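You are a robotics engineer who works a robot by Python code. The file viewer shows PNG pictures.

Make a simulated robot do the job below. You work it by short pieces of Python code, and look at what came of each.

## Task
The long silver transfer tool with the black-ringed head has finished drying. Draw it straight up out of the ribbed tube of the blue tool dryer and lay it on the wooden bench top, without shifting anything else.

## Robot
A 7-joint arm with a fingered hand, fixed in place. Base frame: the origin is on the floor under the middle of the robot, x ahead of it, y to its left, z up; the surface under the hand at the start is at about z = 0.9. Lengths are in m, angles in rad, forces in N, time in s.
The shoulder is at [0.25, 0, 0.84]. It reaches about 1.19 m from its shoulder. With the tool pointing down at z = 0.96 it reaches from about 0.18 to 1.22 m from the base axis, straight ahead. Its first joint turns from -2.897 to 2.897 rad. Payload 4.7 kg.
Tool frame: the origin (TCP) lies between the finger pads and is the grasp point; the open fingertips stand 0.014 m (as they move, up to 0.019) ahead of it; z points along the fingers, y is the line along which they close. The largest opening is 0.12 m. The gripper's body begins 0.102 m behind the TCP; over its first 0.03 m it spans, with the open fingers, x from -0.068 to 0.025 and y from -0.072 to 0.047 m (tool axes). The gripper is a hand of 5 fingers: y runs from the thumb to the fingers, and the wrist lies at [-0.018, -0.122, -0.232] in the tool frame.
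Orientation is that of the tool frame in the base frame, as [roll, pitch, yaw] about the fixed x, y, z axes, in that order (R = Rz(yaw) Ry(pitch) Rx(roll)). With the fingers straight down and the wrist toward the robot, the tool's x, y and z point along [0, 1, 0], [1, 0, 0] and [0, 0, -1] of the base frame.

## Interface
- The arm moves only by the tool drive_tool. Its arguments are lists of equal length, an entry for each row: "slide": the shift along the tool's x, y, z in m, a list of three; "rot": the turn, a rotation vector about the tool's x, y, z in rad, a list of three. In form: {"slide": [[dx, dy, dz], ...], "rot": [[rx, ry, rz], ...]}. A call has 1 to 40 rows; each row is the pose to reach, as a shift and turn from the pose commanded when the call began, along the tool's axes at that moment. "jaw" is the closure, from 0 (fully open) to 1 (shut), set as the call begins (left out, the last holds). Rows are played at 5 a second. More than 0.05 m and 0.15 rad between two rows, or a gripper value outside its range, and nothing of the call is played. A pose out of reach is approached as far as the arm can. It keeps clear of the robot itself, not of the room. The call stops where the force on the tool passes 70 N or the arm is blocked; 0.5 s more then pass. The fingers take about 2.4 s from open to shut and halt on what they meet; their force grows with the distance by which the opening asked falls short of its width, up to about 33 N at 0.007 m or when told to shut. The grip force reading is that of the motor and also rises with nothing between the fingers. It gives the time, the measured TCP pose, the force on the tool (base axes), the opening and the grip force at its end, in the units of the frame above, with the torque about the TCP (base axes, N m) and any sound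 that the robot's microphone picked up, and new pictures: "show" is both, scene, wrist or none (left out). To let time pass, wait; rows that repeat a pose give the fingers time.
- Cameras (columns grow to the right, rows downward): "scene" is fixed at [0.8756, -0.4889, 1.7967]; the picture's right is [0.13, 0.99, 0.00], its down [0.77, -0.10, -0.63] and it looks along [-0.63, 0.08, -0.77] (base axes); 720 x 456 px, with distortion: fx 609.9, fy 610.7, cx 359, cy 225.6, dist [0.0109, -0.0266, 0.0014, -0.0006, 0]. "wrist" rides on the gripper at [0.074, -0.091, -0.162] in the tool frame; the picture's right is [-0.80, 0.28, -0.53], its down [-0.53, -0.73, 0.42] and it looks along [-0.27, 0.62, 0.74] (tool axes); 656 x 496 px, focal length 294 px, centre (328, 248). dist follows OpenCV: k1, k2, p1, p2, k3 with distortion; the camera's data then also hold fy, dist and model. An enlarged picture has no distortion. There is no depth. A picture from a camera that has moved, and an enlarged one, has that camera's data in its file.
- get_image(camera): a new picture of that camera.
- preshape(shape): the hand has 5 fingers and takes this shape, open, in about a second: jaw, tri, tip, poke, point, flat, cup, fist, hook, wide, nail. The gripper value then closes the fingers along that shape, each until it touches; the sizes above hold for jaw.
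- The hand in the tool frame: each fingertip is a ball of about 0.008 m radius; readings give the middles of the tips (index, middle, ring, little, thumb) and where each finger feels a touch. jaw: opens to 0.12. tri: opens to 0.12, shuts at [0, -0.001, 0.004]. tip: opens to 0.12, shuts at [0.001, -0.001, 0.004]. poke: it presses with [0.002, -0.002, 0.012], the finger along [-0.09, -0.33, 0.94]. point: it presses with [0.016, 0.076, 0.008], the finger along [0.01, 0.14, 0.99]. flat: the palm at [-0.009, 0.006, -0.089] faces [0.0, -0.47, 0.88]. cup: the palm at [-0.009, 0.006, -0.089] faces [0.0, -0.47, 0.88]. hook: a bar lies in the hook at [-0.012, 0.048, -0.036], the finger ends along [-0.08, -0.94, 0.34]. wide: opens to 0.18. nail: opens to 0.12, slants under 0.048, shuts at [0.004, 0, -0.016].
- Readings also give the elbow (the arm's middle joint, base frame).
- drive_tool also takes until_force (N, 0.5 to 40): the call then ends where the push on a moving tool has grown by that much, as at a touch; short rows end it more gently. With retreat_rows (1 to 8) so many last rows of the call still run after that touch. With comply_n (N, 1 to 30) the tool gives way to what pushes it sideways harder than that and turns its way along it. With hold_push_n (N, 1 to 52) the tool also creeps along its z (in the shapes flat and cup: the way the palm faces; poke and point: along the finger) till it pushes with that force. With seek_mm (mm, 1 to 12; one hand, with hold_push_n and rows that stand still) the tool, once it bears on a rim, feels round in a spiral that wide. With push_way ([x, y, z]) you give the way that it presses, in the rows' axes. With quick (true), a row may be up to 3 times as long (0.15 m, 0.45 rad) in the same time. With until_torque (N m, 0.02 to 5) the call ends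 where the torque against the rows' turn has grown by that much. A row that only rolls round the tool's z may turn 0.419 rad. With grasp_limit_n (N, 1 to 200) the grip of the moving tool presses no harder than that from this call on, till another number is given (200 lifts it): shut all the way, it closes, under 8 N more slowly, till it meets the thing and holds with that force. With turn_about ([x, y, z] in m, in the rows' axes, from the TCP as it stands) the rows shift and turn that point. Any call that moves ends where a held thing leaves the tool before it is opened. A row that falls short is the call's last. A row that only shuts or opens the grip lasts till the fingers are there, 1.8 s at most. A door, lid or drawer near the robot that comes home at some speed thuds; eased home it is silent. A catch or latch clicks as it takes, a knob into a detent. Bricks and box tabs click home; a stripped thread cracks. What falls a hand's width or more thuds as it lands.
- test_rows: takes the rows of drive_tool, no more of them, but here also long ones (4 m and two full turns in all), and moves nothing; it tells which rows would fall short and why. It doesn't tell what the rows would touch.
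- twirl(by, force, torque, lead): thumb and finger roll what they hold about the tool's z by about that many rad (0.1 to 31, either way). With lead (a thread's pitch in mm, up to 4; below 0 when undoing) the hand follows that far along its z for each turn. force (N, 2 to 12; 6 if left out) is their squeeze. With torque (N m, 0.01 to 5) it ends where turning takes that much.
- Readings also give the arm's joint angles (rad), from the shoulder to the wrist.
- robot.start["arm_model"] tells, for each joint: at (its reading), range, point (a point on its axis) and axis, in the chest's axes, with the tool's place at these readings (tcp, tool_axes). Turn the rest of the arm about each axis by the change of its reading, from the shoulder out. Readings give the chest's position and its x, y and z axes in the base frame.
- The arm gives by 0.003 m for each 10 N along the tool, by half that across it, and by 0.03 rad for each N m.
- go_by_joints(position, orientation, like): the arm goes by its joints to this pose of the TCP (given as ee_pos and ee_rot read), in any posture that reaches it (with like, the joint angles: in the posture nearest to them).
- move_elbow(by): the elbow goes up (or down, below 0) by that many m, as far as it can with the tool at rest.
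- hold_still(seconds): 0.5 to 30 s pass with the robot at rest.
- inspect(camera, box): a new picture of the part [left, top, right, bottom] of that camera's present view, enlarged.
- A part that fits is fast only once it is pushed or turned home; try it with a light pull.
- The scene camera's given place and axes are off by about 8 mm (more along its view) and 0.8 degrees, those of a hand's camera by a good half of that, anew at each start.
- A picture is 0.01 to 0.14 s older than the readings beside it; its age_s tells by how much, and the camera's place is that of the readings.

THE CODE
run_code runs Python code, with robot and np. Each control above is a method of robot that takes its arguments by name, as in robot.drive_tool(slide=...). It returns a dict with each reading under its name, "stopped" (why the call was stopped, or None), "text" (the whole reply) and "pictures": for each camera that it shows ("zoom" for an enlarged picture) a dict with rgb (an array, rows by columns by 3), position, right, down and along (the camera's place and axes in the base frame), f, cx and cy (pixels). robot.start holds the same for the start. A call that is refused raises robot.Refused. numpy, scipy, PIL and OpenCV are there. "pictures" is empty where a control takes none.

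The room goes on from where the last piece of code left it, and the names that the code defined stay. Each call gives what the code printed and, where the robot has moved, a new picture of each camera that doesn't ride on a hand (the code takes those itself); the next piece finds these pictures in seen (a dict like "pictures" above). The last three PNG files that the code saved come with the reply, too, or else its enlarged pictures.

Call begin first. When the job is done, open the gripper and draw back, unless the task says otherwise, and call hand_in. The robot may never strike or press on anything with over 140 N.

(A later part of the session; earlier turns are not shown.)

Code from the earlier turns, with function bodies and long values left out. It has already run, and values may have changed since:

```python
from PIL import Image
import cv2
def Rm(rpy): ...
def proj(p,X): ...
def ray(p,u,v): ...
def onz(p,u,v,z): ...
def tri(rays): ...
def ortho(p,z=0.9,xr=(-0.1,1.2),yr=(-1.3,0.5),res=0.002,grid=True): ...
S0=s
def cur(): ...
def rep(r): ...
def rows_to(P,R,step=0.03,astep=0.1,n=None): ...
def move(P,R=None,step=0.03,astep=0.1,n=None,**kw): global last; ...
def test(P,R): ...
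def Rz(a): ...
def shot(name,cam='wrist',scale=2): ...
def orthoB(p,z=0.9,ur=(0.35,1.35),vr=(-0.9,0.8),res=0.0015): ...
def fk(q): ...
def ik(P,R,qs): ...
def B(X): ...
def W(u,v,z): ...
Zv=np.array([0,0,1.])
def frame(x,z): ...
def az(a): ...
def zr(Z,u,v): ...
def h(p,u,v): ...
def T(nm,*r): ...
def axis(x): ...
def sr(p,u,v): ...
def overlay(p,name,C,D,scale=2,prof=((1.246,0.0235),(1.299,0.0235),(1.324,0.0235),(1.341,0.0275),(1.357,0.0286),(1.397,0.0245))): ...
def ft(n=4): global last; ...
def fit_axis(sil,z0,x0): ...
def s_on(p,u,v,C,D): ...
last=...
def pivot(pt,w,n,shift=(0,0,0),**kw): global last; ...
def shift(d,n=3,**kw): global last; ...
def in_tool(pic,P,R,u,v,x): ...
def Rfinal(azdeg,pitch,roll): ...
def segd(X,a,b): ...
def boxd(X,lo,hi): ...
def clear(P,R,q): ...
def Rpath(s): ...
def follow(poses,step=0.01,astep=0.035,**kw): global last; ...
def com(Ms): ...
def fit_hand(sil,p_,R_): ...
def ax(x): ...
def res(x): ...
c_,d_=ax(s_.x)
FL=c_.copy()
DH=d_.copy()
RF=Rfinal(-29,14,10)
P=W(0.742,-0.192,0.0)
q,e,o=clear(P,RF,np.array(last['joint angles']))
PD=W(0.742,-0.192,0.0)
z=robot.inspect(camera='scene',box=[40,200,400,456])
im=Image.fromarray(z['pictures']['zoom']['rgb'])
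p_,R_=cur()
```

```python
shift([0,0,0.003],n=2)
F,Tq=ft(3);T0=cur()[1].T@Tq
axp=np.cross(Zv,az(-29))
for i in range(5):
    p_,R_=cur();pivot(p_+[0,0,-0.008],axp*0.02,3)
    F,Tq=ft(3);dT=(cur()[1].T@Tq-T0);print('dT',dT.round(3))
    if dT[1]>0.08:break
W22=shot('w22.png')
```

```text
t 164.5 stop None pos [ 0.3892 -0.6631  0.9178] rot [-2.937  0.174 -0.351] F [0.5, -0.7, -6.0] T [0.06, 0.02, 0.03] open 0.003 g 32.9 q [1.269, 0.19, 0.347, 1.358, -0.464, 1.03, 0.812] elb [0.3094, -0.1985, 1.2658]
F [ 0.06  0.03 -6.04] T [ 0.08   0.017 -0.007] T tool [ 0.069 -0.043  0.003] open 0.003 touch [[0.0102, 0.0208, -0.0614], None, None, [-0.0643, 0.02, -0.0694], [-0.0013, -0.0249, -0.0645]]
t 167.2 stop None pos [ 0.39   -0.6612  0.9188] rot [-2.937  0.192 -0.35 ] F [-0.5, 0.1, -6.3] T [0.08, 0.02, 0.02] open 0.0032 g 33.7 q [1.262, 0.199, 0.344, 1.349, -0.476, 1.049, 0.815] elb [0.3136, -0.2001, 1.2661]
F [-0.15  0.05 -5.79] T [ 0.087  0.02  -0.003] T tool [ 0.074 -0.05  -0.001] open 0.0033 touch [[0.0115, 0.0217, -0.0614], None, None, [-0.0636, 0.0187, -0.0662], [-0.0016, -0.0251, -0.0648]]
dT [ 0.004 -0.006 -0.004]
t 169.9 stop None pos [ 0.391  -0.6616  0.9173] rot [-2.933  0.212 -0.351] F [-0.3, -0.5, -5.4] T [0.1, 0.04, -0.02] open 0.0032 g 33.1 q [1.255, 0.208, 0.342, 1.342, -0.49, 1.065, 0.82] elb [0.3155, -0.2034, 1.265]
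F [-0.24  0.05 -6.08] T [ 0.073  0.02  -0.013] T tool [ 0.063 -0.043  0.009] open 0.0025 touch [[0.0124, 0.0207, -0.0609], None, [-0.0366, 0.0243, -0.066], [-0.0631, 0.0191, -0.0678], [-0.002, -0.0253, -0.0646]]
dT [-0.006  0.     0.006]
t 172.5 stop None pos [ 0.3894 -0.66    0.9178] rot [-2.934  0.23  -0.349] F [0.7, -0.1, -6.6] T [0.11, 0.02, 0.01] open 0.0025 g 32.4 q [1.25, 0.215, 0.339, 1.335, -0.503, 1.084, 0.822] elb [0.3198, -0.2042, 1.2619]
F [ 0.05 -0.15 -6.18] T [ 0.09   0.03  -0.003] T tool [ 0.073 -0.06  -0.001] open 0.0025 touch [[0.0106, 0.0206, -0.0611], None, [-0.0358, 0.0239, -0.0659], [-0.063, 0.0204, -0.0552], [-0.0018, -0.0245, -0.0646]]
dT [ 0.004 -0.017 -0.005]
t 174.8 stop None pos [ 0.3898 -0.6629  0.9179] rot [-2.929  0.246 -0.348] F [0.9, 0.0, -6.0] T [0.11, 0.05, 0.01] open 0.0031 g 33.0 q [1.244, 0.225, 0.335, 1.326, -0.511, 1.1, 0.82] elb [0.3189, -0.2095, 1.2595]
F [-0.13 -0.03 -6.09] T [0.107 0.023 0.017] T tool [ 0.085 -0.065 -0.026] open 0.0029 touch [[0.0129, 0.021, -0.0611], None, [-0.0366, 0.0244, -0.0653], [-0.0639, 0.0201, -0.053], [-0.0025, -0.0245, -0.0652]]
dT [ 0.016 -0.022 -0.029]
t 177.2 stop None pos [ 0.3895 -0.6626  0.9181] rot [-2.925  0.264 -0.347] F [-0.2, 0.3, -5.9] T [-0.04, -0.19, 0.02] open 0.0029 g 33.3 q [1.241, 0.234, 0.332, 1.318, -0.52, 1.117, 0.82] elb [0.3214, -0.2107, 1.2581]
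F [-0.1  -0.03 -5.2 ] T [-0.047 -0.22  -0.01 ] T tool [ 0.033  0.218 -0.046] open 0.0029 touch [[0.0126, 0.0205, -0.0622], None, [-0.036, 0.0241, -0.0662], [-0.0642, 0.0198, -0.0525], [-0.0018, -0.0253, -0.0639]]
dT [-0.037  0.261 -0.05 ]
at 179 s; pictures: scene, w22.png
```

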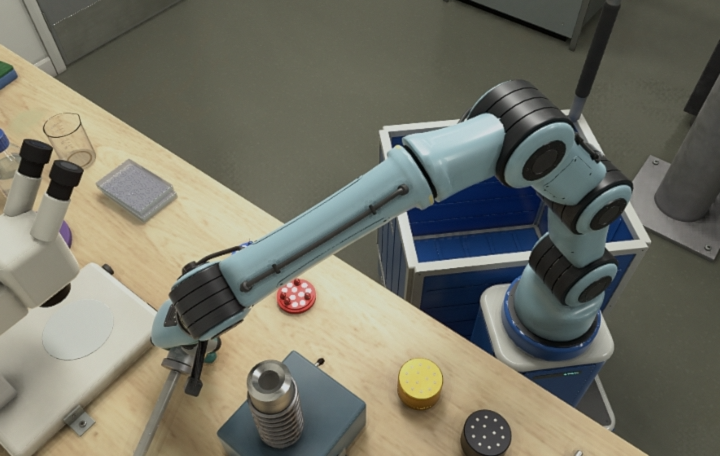

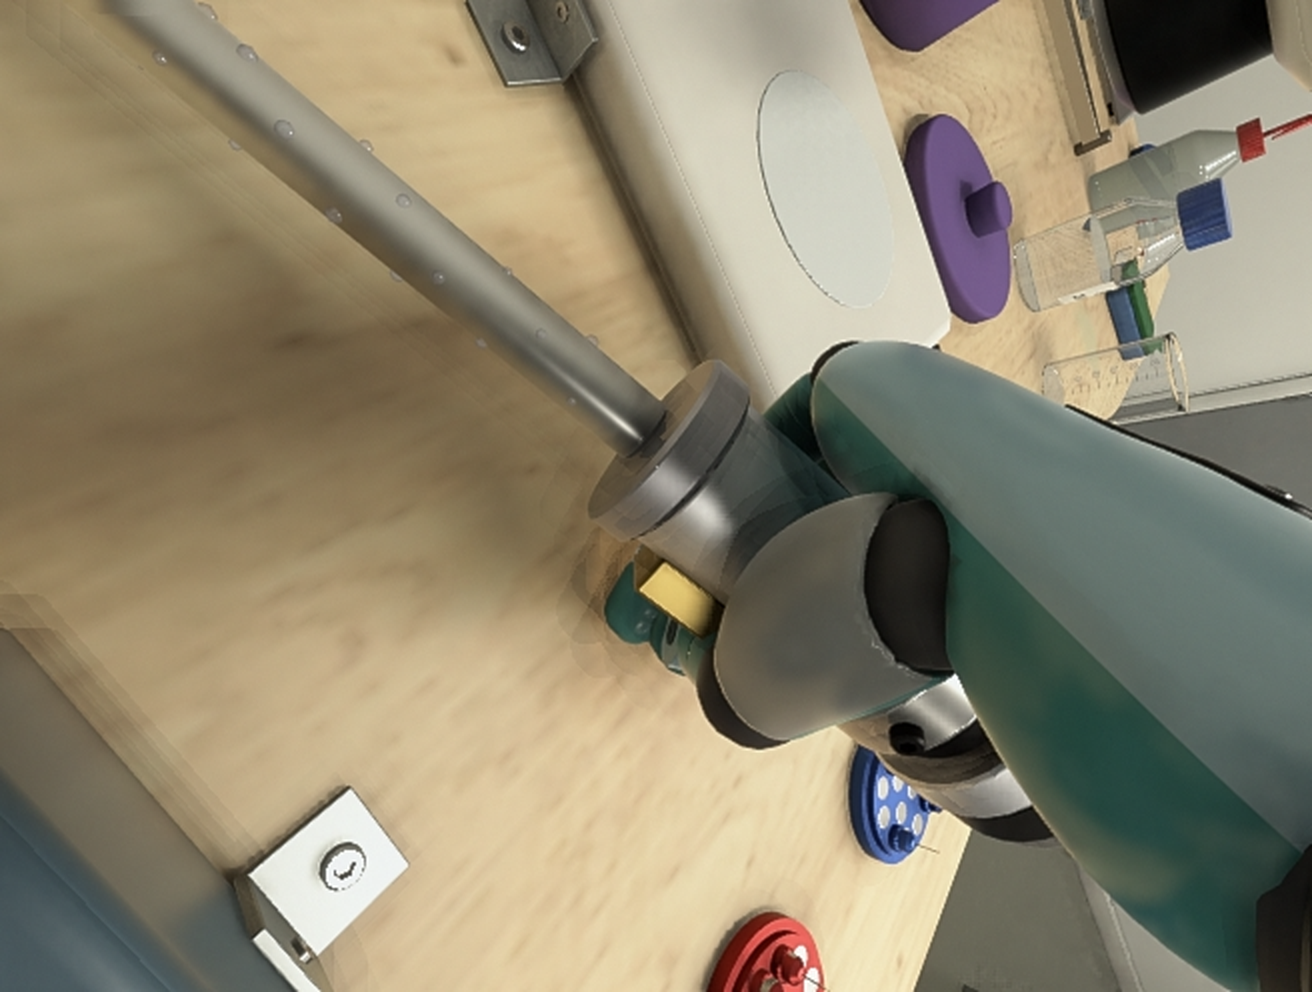

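```python
def state(name=None):
    p_,R_=cur();print('tips',last['fingertips']);print('tip z',[round((p_+R_@np.array(f))[2],4) for f in last['fingertips']])
    if 'sound' in last['text'] or 'heard' in last['text']: print(last['text'])
    pic=robot.get_image(camera='wrist')['pictures']['wrist'];return pic
def jawto(j,n=3,**kw):
    global last
    last=robot.drive_tool(slide=[[0,0,0]]*n,rot=[[0,0,0]]*n,jaw=j,**kw);rep(last);print(last.get('touch'),last.get('mean force'))
    extra=[k for k in last if k not in robot.start and k not in('touch','mean force')]
    if extra: print({k:last[k] for k in extra})
pics=[]
jawto(1.0,grasp_limit_n=12);pics.append(state())
jawto(0.955);pics.append(state())
jawto(0.92);pics.append(state())
def sheet(pics,name):
    ims=[p['rgb'] for p in pics]
    while len(ims)%2: ims.append(ims[0]*0)
    Image.fromarray(np.vstack([np.hstack(ims[i:i+2]) for i in range(0,len(ims),2)])).save(name)
sheet(pics,'sheet.png')
```

```text
t 179.9 stop None pos [ 0.3897 -0.6626  0.9183] rot [-2.927  0.265 -0.347] F [0.2, -0.2, -4.2] T [-0.09, -0.26, 0.1] open 0.0032 g 12.2 q [1.241, 0.234, 0.332, 1.318, -0.522, 1.117, 0.817] elb [0.3229, -0.2119, 1.2597]
[[0.0122, 0.0207, -0.0633], None, [-0.0362, 0.0241, -0.0658], [-0.064, 0.0199, -0.0524], [-0.0021, -0.0249, -0.0638]] [-0.06, -0.27, -5.13]
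{"joints allow a turn about the tool's z of": [1.396, -2.443]}
tips [[0.0072, 0.0016, 0.0024], [-0.0136, 0.0082, 0.0056], [-0.0331, 0.001, -0.0002], [-0.05, 0.008, -0.0125], [-0.0058, 0.0012, -0.0029]]
tip z [np.float64(0.9138), np.float64(0.9149), np.float64(0.927), np.float64(0.9415), np.float64(0.9223)]
t 181.1 stop None pos [ 0.3896 -0.6618  0.9156] rot [-2.922  0.275 -0.347] F [-0.1, 0.8, -3.9] T [0.1, 0.06, 0.01] open 0.0048 g 0.1 q [1.239, 0.239, 0.332, 1.316, -0.525, 1.124, 0.819] elb [0.3251, -0.2149, 1.2569]
[[0.0123, 0.0204, -0.0621], None, [-0.0362, 0.025, -0.0626], [-0.0622, 0.0206, -0.0671], [-0.0013, -0.0252, -0.0619]] [-0.1, 0.16, -4.93]
{"joints allow a turn about the tool's z of": [1.396, -2.443]}
tips [[0.0086, 0.0033, 0.0029], [-0.0141, 0.011, 0.0058], [-0.0322, 0.0009, 0.0005], [-0.0503, 0.0099, -0.0128], [-0.0061, -0.0006, -0.0028]]
tip z [np.float64(0.9098), np.float64(0.9117), np.float64(0.9237), np.float64(0.9392), np.float64(0.92)]
t 183.3 stop None pos [ 0.3899 -0.6616  0.9151] rot [-2.922  0.273 -0.347] F [0.6, 0.2, -1.4] T [0.08, -0.04, -0.02] open 0.0091 g 0.1 q [1.239, 0.239, 0.333, 1.316, -0.524, 1.124, 0.819] elb [0.3237, -0.2103, 1.2589]
[[0.0117, 0.0023, 0.0109], None, [-0.0361, 0.0255, -0.0581], [-0.0601, 0.0247, -0.0554], [-0.0032, -0.0211, -0.0439]] [0.14, 0.91, -2.04]
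{"joints allow a turn about the tool's z of": [1.396, -2.443]}
tips [[0.0072, 0.0041, 0.0025], [-0.0139, 0.0123, 0.0056], [-0.0326, 0.0048, 0.0003], [-0.0493, 0.0141, -0.0136], [-0.0052, -0.0034, -0.0012]]
tip z [np.float64(0.9099), np.float64(0.911), np.float64(0.9226), np.float64(0.9382), np.float64(0.9183)]
at 183 s; pictures: scene, sheet.png
```

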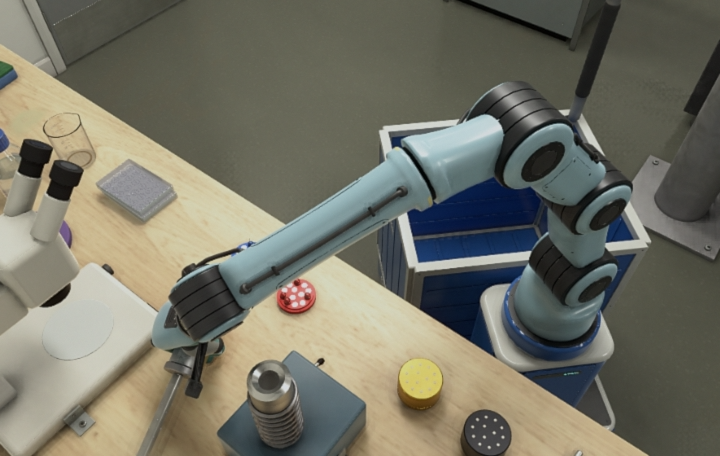

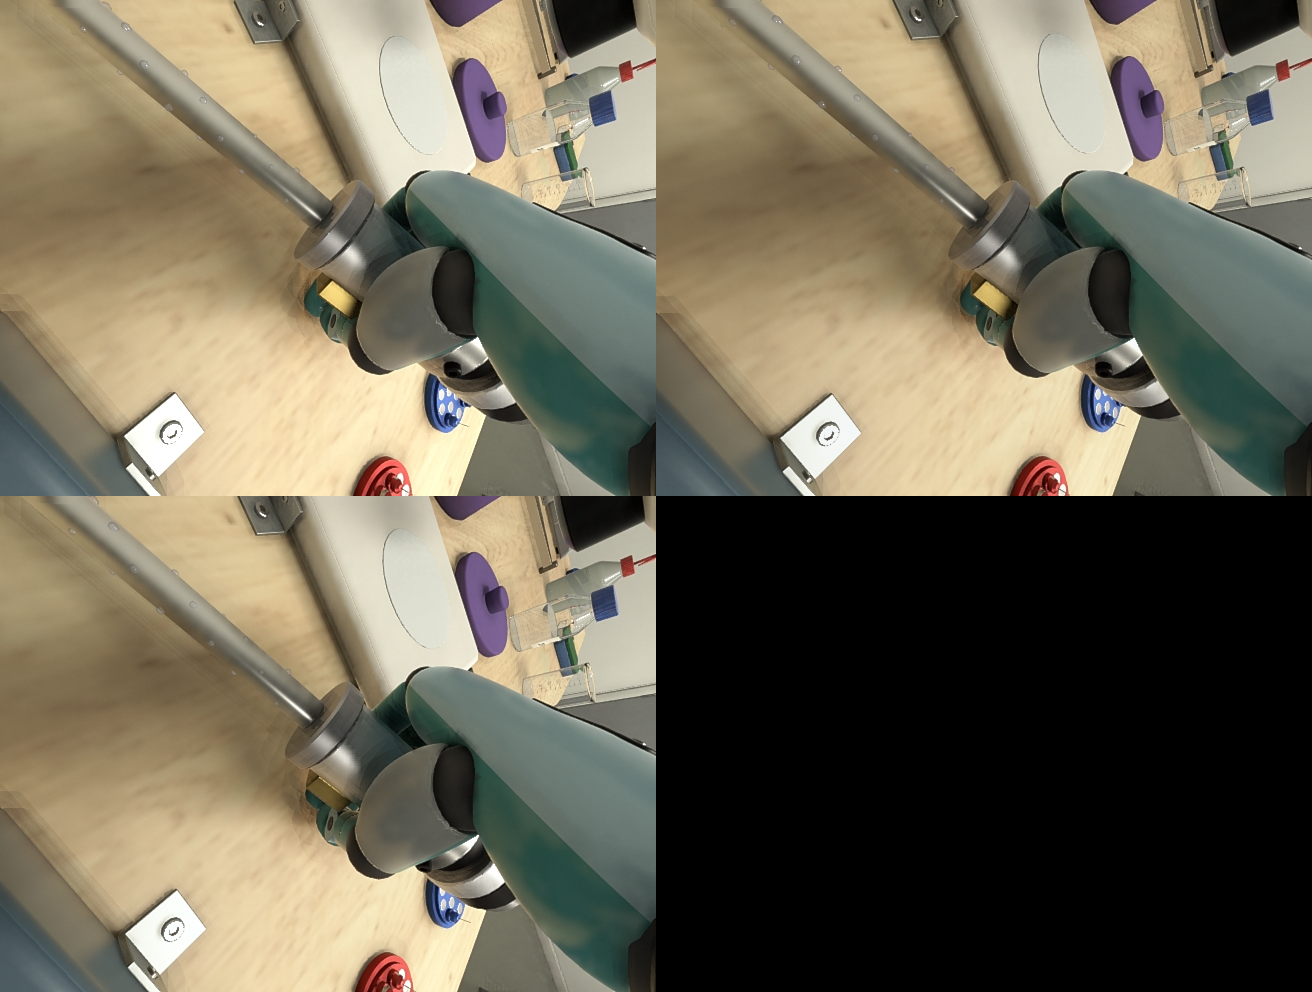

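```python
pics=[]
for j,dz in [(0.885,0.002),(0.85,0.0008),(0.815,0.0008),(0.78,0.0008)]:
    p_,R_=cur();pivot(p_+[0,0,-0.008],-axp*0.025,2,shift=(0,0,dz))
    jawto(j);pics.append(state())
sheet(pics,'sheet.png')
```

```text
t 184.3 stop None pos [ 0.3899 -0.6627  0.9183] rot [-2.926  0.252 -0.346] F [0.8, 0.8, -4.9] T [0.08, 0.02, 0.0] open 0.0069 g 0.1 q [1.244, 0.229, 0.333, 1.321, -0.511, 1.108, 0.815] elb [0.3201, -0.2105, 1.262]
t 186.1 stop None pos [ 0.3905 -0.6622  0.9176] rot [-2.926  0.252 -0.346] F [0.8, 0.9, -4.2] T [0.11, 0.04, -0.01] open 0.0108 g 0.1 q [1.244, 0.229, 0.335, 1.323, -0.511, 1.105, 0.817] elb [0.3201, -0.2105, 1.262]
[[0.0116, 0.0231, -0.0512], None, None, [-0.0609, 0.0265, -0.0544], [-0.004, -0.0201, -0.0446]] [0.21, 0.27, -4.6]
{"joints allow a turn about the tool's z of": [1.396, -2.443]}
tips [[0.0078, 0.007, 0.0031], [-0.0143, 0.0145, 0.0048], [-0.0326, 0.0058, -0.0016], [-0.0493, 0.0174, -0.0141], [-0.0071, -0.0063, -0.0007]]
tip z [np.float64(0.9113), np.float64(0.9136), np.float64(0.926), np.float64(0.9396), np.float64(0.9213)]
t 187.1 stop None pos [ 0.3887 -0.6618  0.9199] rot [-2.926  0.225 -0.347] F [0.5, 0.4, -5.7] T [0.09, 0.03, -0.02] open 0.0133 g 0.0 q [1.253, 0.216, 0.337, 1.332, -0.492, 1.082, 0.81] elb [0.3173, -0.208, 1.2611]
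t 189.2 stop None pos [ 0.3891 -0.6615  0.9203] rot [-2.931  0.221 -0.349] F [0.5, 1.1, 0.8] T [-0.11, -0.04, 0.03] open 0.0235 g 11.7 q [1.253, 0.213, 0.339, 1.335, -0.494, 1.077, 0.813] elb [0.3186, -0.2027, 1.2621]
[[0.0087, 0.0189, 0.0014], [-0.0162, 0.0138, 0.0004], [-0.0329, 0.018, -0.0015], [-0.0546, 0.019, -0.0134], [0.0005, -0.0215, -0.0119]] [0.55, 1.34, -1.3]
{"joints allow a turn about the tool's z of": [1.396, -2.443]}
tips [[0.007, 0.0171, 0.0029], [-0.0126, 0.0175, 0.0043], [-0.0329, 0.0228, 0.0014], [-0.0503, 0.0215, -0.015], [0.0017, -0.0206, 0.0039]]
tip z [np.float64(0.9125), np.float64(0.9154), np.float64(0.9215), np.float64(0.9413), np.float64(0.9204)]
t 189.9 stop None pos [ 0.3897 -0.6614  0.9188] rot [-2.936  0.203 -0.347] F [1.1, 1.1, -4.4] T [-0.03, -0.01, 0.02] open 0.0229 g 12.0 q [1.258, 0.202, 0.342, 1.346, -0.483, 1.058, 0.812] elb [0.3153, -0.2009, 1.2663]
t 191.1 stop None pos [ 0.3899 -0.6614  0.9193] rot [-2.936  0.203 -0.347] F [-0.4, 1.8, -4.0] T [0.01, -0.04, 0.01] open 0.0225 g 0.0 q [1.258, 0.202, 0.342, 1.344, -0.483, 1.058, 0.813] elb [0.3165, -0.2028, 1.2638]
[[0.0095, 0.0196, -0.0007], [-0.0161, 0.0144, -0.0002], [-0.0331, 0.0183, -0.0016], [-0.0541, 0.0183, -0.0148], [0.001, -0.0224, -0.0119]] [0.65, 0.89, -4.12]
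{"joints allow a turn about the tool's z of": [1.396, -2.618]}
tips [[0.0071, 0.0192, 0.0051], [-0.0126, 0.0175, 0.0043], [-0.0336, 0.0241, 0.0023], [-0.0488, 0.0205, -0.0147], [0.0032, -0.0225, 0.0042]]
tip z [np.float64(0.9091), np.float64(0.9142), np.float64(0.919), np.float64(0.9391), np.float64(0.9191)]
t 193.0 stop None pos [ 0.388  -0.6614  0.9218] rot [-2.939  0.176 -0.346] F [-0.1, -0.2, -5.6] T [0.01, -0.02, -0.01] open 0.0237 g 9.9 q [1.269, 0.188, 0.344, 1.353, -0.463, 1.037, 0.805] elb [0.3111, -0.1955, 1.2665]
t 195.1 stop None pos [ 0.3895 -0.6612  0.9202] rot [-2.938  0.174 -0.346] F [0.0, 0.1, 0.6] T [0.01, 0.02, -0.03] open 0.0274 g 6.6 q [1.269, 0.188, 0.346, 1.356, -0.463, 1.031, 0.806] elb [0.3111, -0.1955, 1.2665]
[[0.0087, 0.0236, -0.0018], [-0.0156, 0.0162, 0.0013], [-0.0322, 0.0198, -0.0021], [-0.0549, 0.0187, -0.0141], [0.0006, -0.022, -0.0117]] [0.17, 0.21, -4.12]
{"joints allow a turn about the tool's z of": [1.396, -2.618]}
tips [[0.0058, 0.023, 0.0043], [-0.0132, 0.0204, 0.0053], [-0.0331, 0.0259, 0.0003], [-0.0493, 0.0224, -0.0134], [0.0023, -0.0233, 0.0035]]
tip z [np.float64(0.9105), np.float64(0.9133), np.float64(0.9205), np.float64(0.9372), np.float64(0.9211)]
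at 195 s; pictures: scene, sheet.png
```

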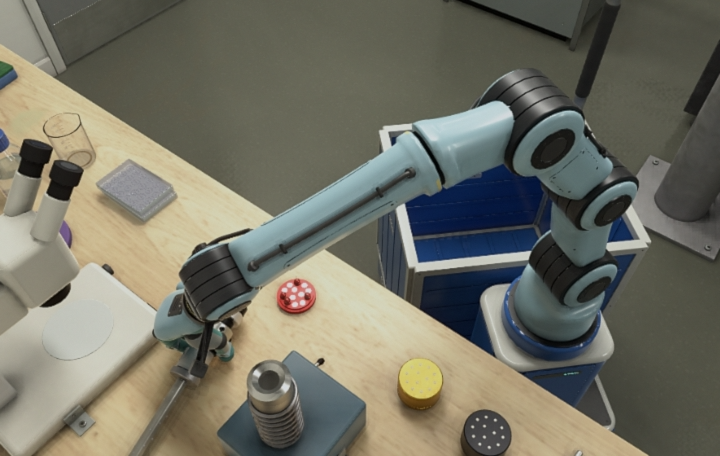

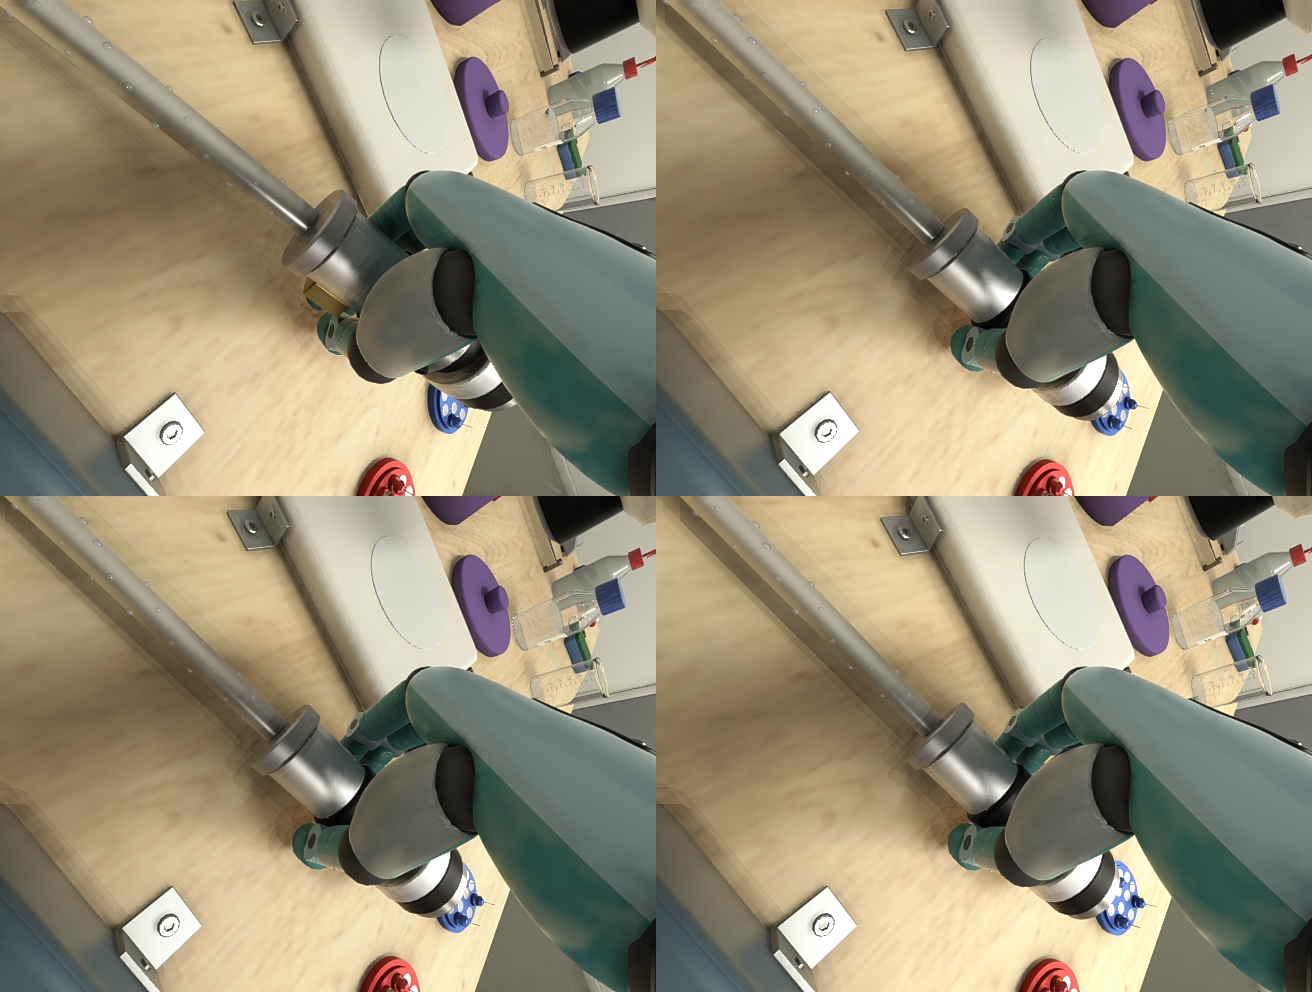

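```python
pics=[]
for j,dz in [(0.72,0.001),(0.65,0.001),(0.57,0.0015),(0.48,0.0015)]:
    p_,R_=cur();pivot(p_+[0,0,-0.008],-axp*0.02,2,shift=(0,0,dz))
    jawto(j);pics.append(state())
sheet(pics,'sheet.png')
F,Tq=ft(3)
```

```text
t 195.8 stop None pos [ 0.3895 -0.6609  0.9242] rot [-2.942  0.159 -0.349] F [-0.4, 0.4, -5.3] T [0.1, 0.05, -0.01] open 0.0278 g 7.7 q [1.271, 0.18, 0.346, 1.361, -0.454, 1.023, 0.805] elb [0.3066, -0.1944, 1.2673]
t 197.8 stop None pos [ 0.3894 -0.6605  0.9217] rot [-2.942  0.155 -0.351] F [-0.5, -0.3, -0.6] T [-0.02, -0.04, -0.02] open 0.0373 g 9.7 q [1.271, 0.178, 0.349, 1.365, -0.454, 1.016, 0.81] elb [0.3112, -0.193, 1.2708]
[[0.0106, 0.0269, 0.0018], [-0.0162, 0.0217, 0.0027], [-0.0322, 0.0208, 0.0], None, [0.0007, -0.0206, -0.0014]] [-0.2, 0.05, -4.79]
{"joints allow a turn about the tool's z of": [1.396, -2.618]}
tips [[0.0074, 0.0275, 0.0046], [-0.0133, 0.0251, 0.0052], [-0.0332, 0.0284, 0.0016], [-0.0484, 0.0256, -0.0143], [0.0028, -0.0275, 0.0029]]
tip z [np.float64(0.9107), np.float64(0.9138), np.float64(0.9197), np.float64(0.938), np.float64(0.9238)]
t 198.8 stop None pos [ 0.3885 -0.6608  0.9236] rot [-2.945  0.138 -0.349] F [-0.2, -0.6, -6.1] T [0.03, 0.01, -0.02] open 0.0356 g 7.8 q [1.278, 0.169, 0.349, 1.37, -0.44, 1.002, 0.803] elb [0.3033, -0.1883, 1.2715]
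t 202.0 stop None pos [ 0.3882 -0.6607  0.924 ] rot [-2.947  0.135 -0.348] F [1.3, -1.4, 1.8] T [0.02, -0.01, 0.06] open 0.0421 g 3.3 q [1.278, 0.166, 0.351, 1.374, -0.44, 0.997, 0.803] elb [0.3033, -0.1883, 1.2715]
[[0.0094, 0.0268, 0.002], [-0.0159, 0.0232, 0.0041], [-0.0314, 0.023, 0.0015], None, [0.0015, -0.0223, 0.0032]] [0.35, -0.32, -1.39]
{"joints allow a turn about the tool's z of": [1.571, -2.618]}
tips [[0.007, 0.0309, 0.0044], [-0.014, 0.0285, 0.0046], [-0.0334, 0.0286, -0.0003], [-0.0512, 0.0264, -0.0134], [0.0031, -0.0301, 0.0028]]
tip z [np.float64(0.9129), np.float64(0.916), np.float64(0.9233), np.float64(0.9389), np.float64(0.9266)]
t 203.0 stop None pos [ 0.3876 -0.6612  0.924 ] rot [-2.948  0.115 -0.35 ] F [-0.5, 0.3, -1.1] T [0.01, 0.0, -0.09] open 0.0428 g 2.3 q [1.286, 0.161, 0.353, 1.377, -0.424, 0.981, 0.801] elb [0.3069, -0.1915, 1.2715]
t 204.9 stop None pos [ 0.3877 -0.6623  0.9256] rot [-2.949  0.116 -0.35 ] F [-1.1, -1.3, -0.2] T [-0.01, -0.02, 0.04] open 0.0508 g 0.0 q [1.286, 0.161, 0.353, 1.377, -0.426, 0.981, 0.799] elb [0.3069, -0.1915, 1.2715]
[[0.0073, 0.0284, 0.0031], None, None, None, None] [-0.24, -0.16, -1.28]
{"joints allow a turn about the tool's z of": [1.571, -2.618]}
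tips [[0.0071, 0.0351, 0.0038], [-0.0132, 0.0334, 0.0037], [-0.0331, 0.0342, 0.0013], [-0.0497, 0.0322, -0.0135], [0.0017, -0.0345, 0.0039]]
tip z [np.float64(0.9144), np.float64(0.9172), np.float64(0.9217), np.float64(0.9384), np.float64(0.9282)]
t 205.9 stop None pos [ 0.3896 -0.6609  0.9273] rot [-2.954  0.097 -0.351] F [-0.7, -1.2, 0.3] T [-0.04, 0.03, -0.06] open 0.0478 g 0.1 q [1.29, 0.148, 0.354, 1.386, -0.415, 0.963, 0.799] elb [0.304, -0.1835, 1.2714]
t 207.0 stop None pos [ 0.3901 -0.6607  0.9271] rot [-2.955  0.097 -0.35 ] F [-0.1, 0.0, -0.2] T [-0.01, 0.0, 0.02] open 0.0627 g 0.0 q [1.29, 0.148, 0.354, 1.386, -0.414, 0.963, 0.799] elb [0.304, -0.1835, 1.2714]
None [-0.46, -0.31, -0.25]
{"joints allow a turn about the tool's z of": [1.571, -2.618]}
tips [[0.0073, 0.0402, 0.0048], [-0.0132, 0.0396, 0.0041], [-0.0337, 0.0413, 0.0], [-0.0499, 0.0435, -0.0143], [0.0, -0.0418, 0.0037]]
tip z [np.float64(0.9143), np.float64(0.9171), np.float64(0.9227), np.float64(0.9379), np.float64(0.9312)]
F [ 0.13 -0.09  0.02] T [0.007 0.003 0.01 ] T tool [ 0.004 -0.007 -0.009] open 0.0627 touch None
at 209 s; pictures: scene, sheet.png
```

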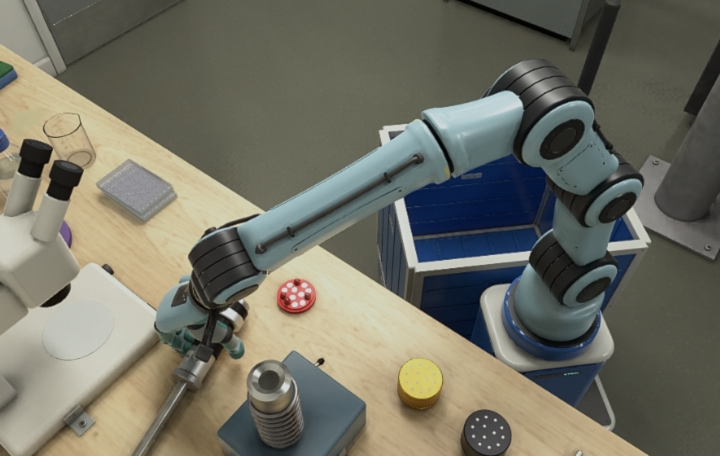

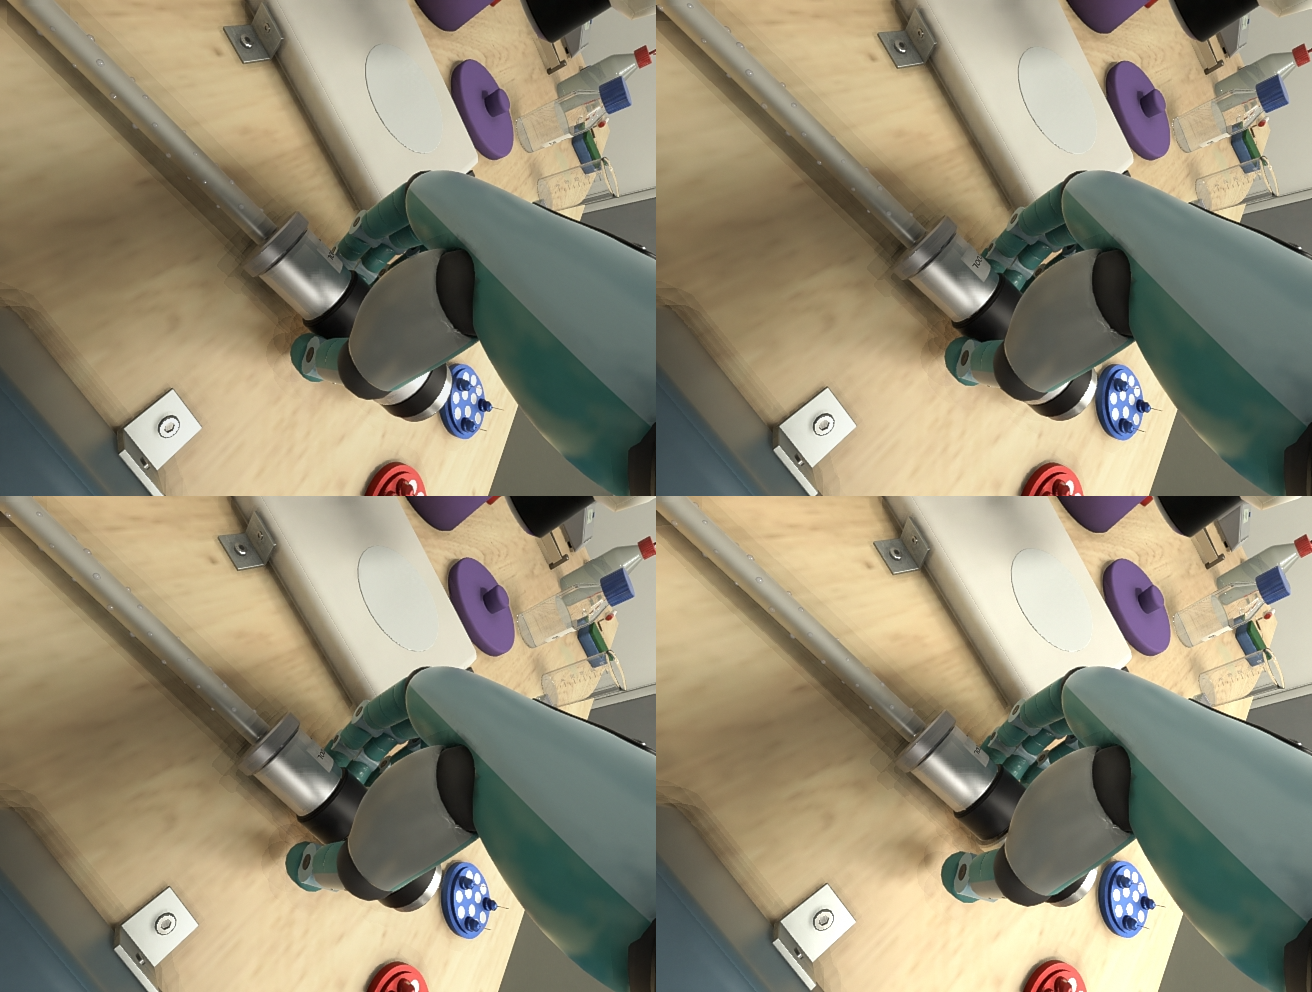

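```python
shift([0,0,0.002],n=1)
jawto(0.36)
p_,R_=cur();yh=R_[:,1].copy();yh[2]=0
shift(yh*0.003+[0,0,0.045],n=10,until_force=3);print(last.get('touch'))
if not last['stopped']:
    p_,R_=cur();move(W(0.735,-0.18,1.10),R_,step=0.015,until_force=6)
W23=shot('w23.png')
```

```text
t 209.4 stop None pos [ 0.3887 -0.6612  0.9283] rot [-2.955  0.097 -0.35 ] F [-0.4, 0.1, 0.5] T [0.01, 0.03, -0.01] open 0.0627 g 0.1 q [1.29, 0.148, 0.353, 1.384, -0.414, 0.967, 0.798] elb [0.304, -0.1835, 1.2714]
t 210.5 stop None pos [ 0.3887 -0.6612  0.9283] rot [-2.955  0.097 -0.35 ] F [-0.8, 0.3, -0.3] T [-0.01, -0.01, -0.01] open 0.0774 g 0.0 q [1.29, 0.148, 0.353, 1.384, -0.414, 0.967, 0.798] elb [0.304, -0.1835, 1.2714]
None [-0.19, -0.2, 0.04]
{"joints allow a turn about the tool's z of": [1.571, -2.618]}
t 213.0 stop None pos [ 0.3861 -0.6645  0.9742] rot [-2.955  0.097 -0.35 ] F [0.2, -0.6, -0.1] T [0.01, -0.01, 0.01] open 0.0774 g 0.1 q [1.293, 0.161, 0.305, 1.326, -0.389, 1.051, 0.75] elb [0.3027, -0.1756, 1.2784]
None
t 218.5 stop None pos [ 0.3933 -0.6469  1.0995] rot [-2.954  0.097 -0.351] F [0.0, 0.1, 0.1] T [-0.02, -0.01, 0.02] open 0.0774 g 0.1 q [1.276, 0.185, 0.182, 1.168, -0.356, 1.299, 0.667] elb [0.2977, -0.1619, 1.2926]
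at 219 s; pictures: scene, w23.png
```

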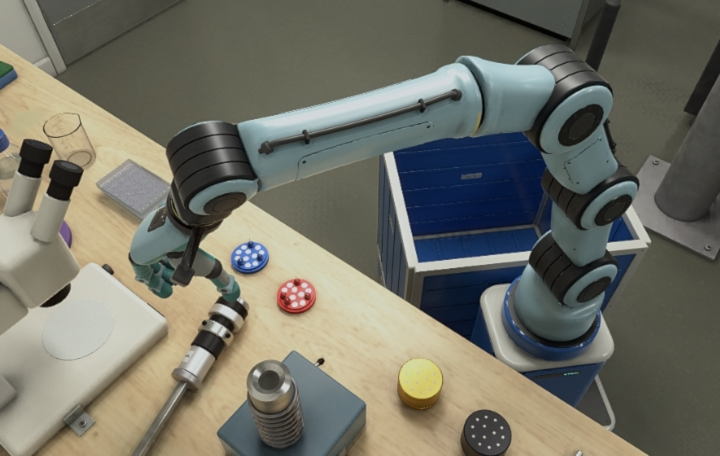

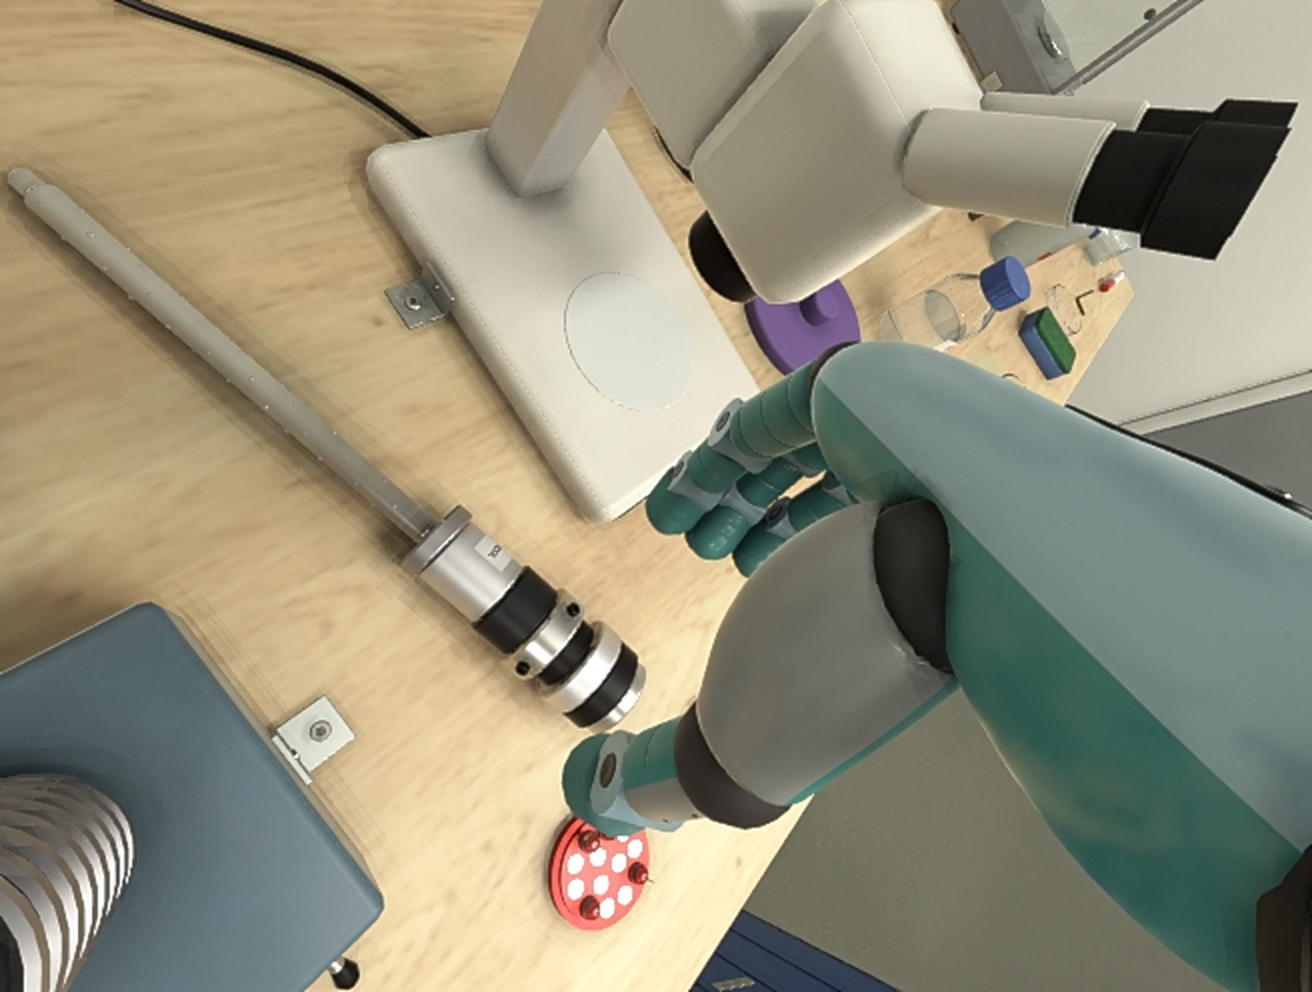

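```python
p_,R_=cur()
move(W(0.68,-0.16,1.22),R_,step=0.02)
move(W(0.53,-0.05,1.30),R_,step=0.02)
jawto(0.0)
Sa=robot.get_image(camera='scene')['pictures']['scene']
last=robot.hold_still(seconds=8)
Sb=robot.get_image(camera='scene')['pictures']['scene']
def nrm(p):
    g=cv2.GaussianBlur(p['rgb'].astype(float).mean(2),(0,0),1.2);return g/g[300:450,330:470].mean()
d0=np.clip(np.abs(nrm(Sb)-nrm(S0))*600,0,255).astype(np.uint8);d1=np.clip(np.abs(nrm(Sb)-nrm(Sa))*600,0,255).astype(np.uint8)
Image.fromarray(np.vstack([np.hstack([S0['rgb'],Sb['rgb']]),np.hstack([np.dstack([d0]*3),np.dstack([d1]*3)])])).save('cmp.png')
W24=shot('w24.png')
```

```text
t 220.3 stop None pos [ 0.3656 -0.5948  1.2207] rot [-2.955  0.094 -0.351] F [0.4, -0.2, 1.4] T [-0.03, 0.03, -0.03] open 0.0777 g 0.1 q [1.293, 0.175, 0.068, 1.035, -0.335, 1.532, 0.562] elb [0.2889, -0.1344, 1.3053]
t 223.0 stop None pos [ 0.3417 -0.4093  1.3019] rot [-2.955  0.095 -0.351] F [-0.2, 0.0, 0.2] T [0.03, 0.0, 0.0] open 0.0777 g 0.0 q [1.22, -0.129, 0.035, 1.22, -0.363, 1.698, 0.576] elb [0.2471, 0.0104, 1.3314]
t 228.6 stop None pos [ 0.3412 -0.4094  1.3021] rot [-2.954  0.095 -0.351] F [0.1, 0.9, 0.0] T [0.0, 0.0, 0.01] open 0.1147 g 0.1 q [1.222, -0.127, 0.035, 1.22, -0.361, 1.7, 0.574] elb [0.246, 0.0123, 1.3297]
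None [0.02, -0.1, -0.05]
{"joints allow a turn about the tool's z of": [0.524, -1.745]}
at 237 s; pictures: scene, cmp.png, w24.png
```

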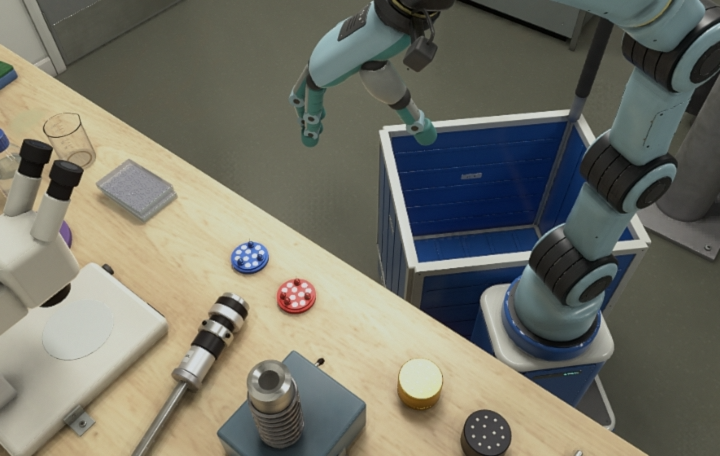

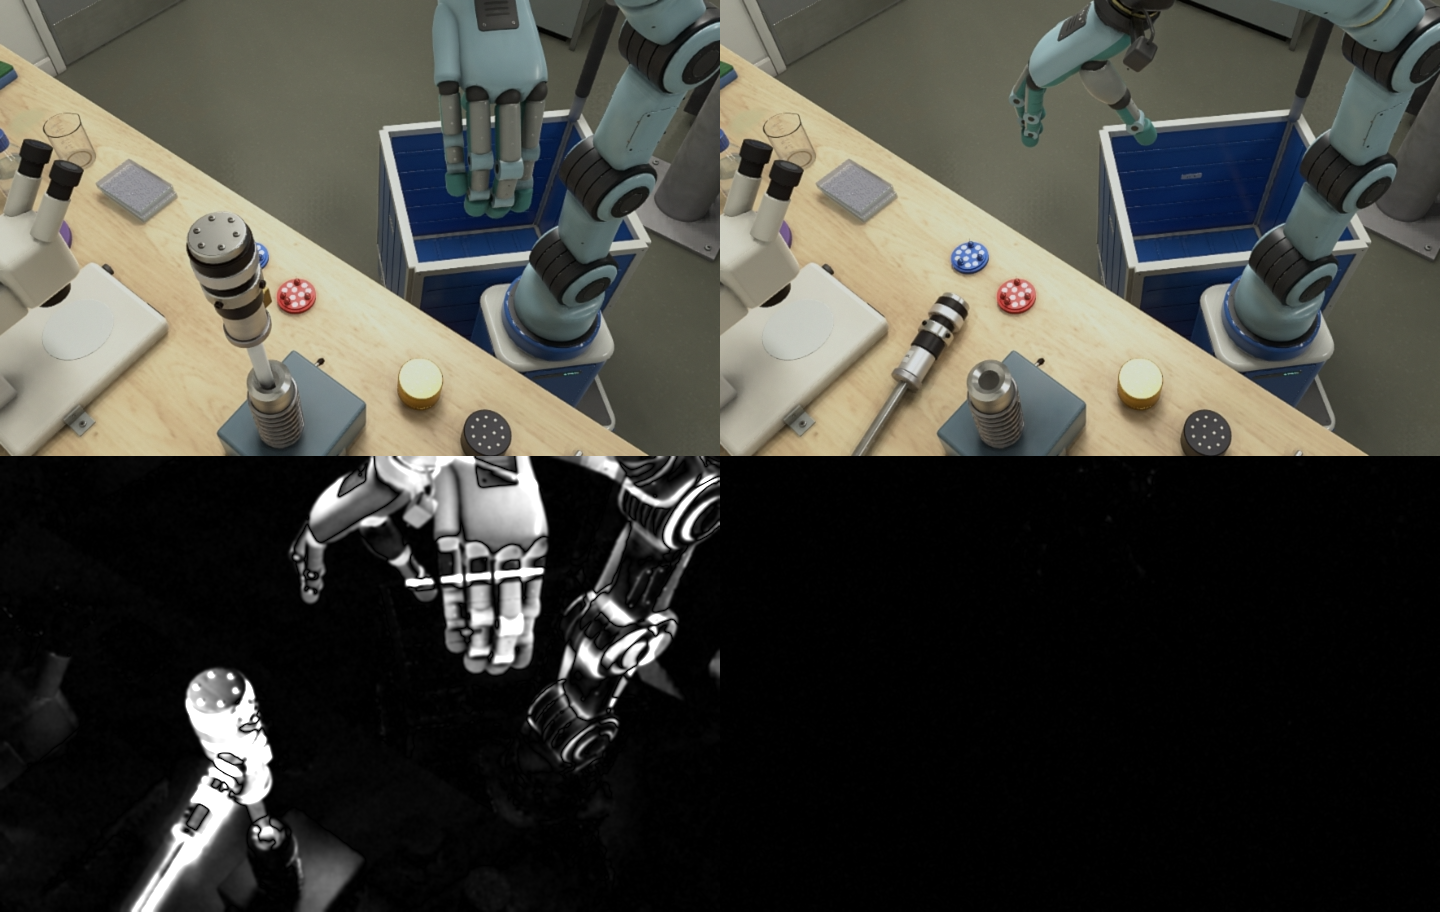

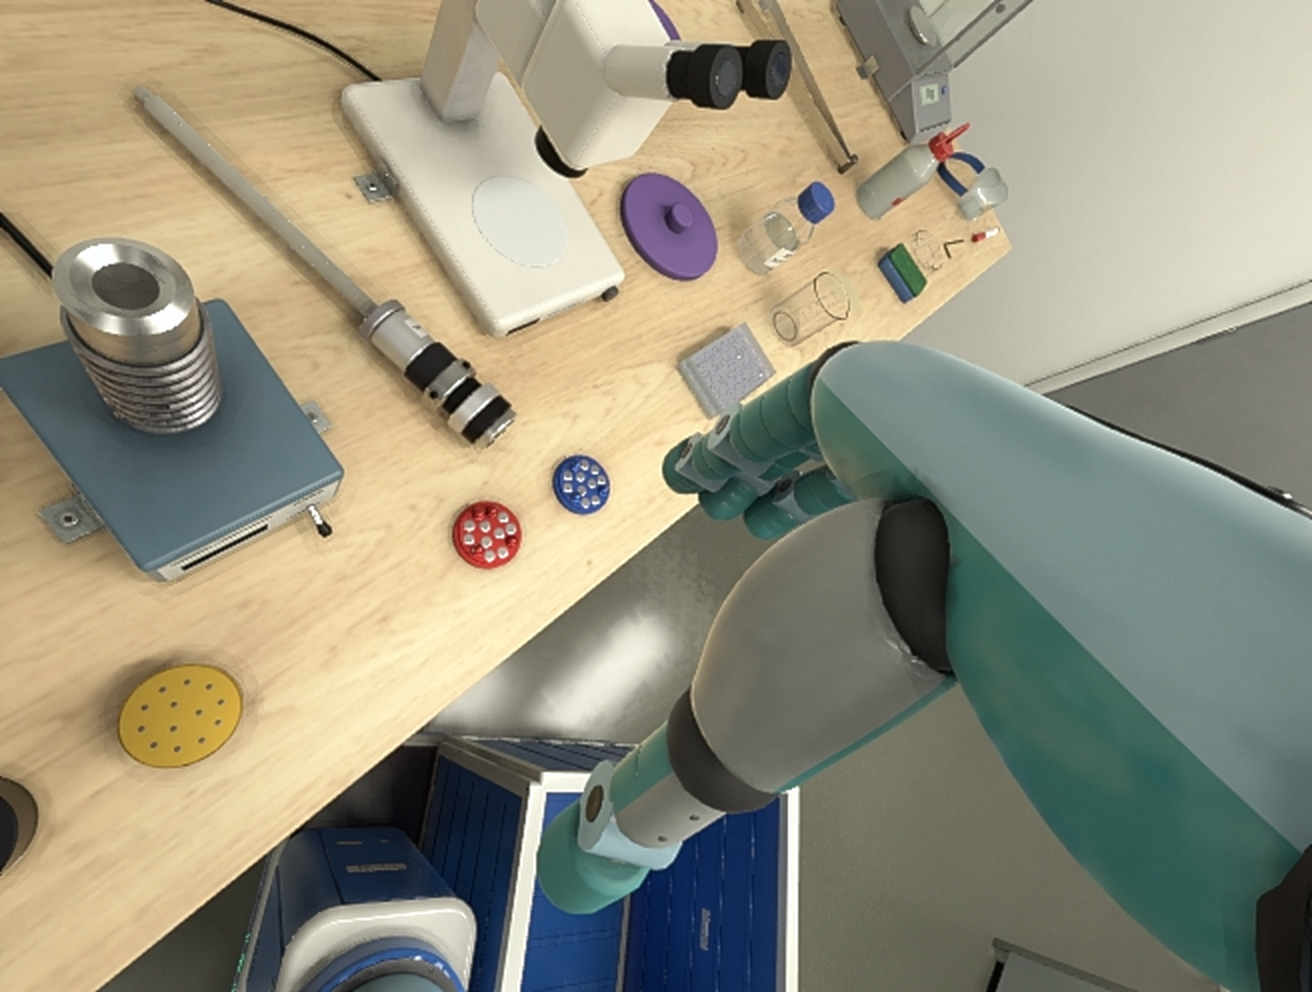

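Request:
hand_in()

```text
Handed in.
```

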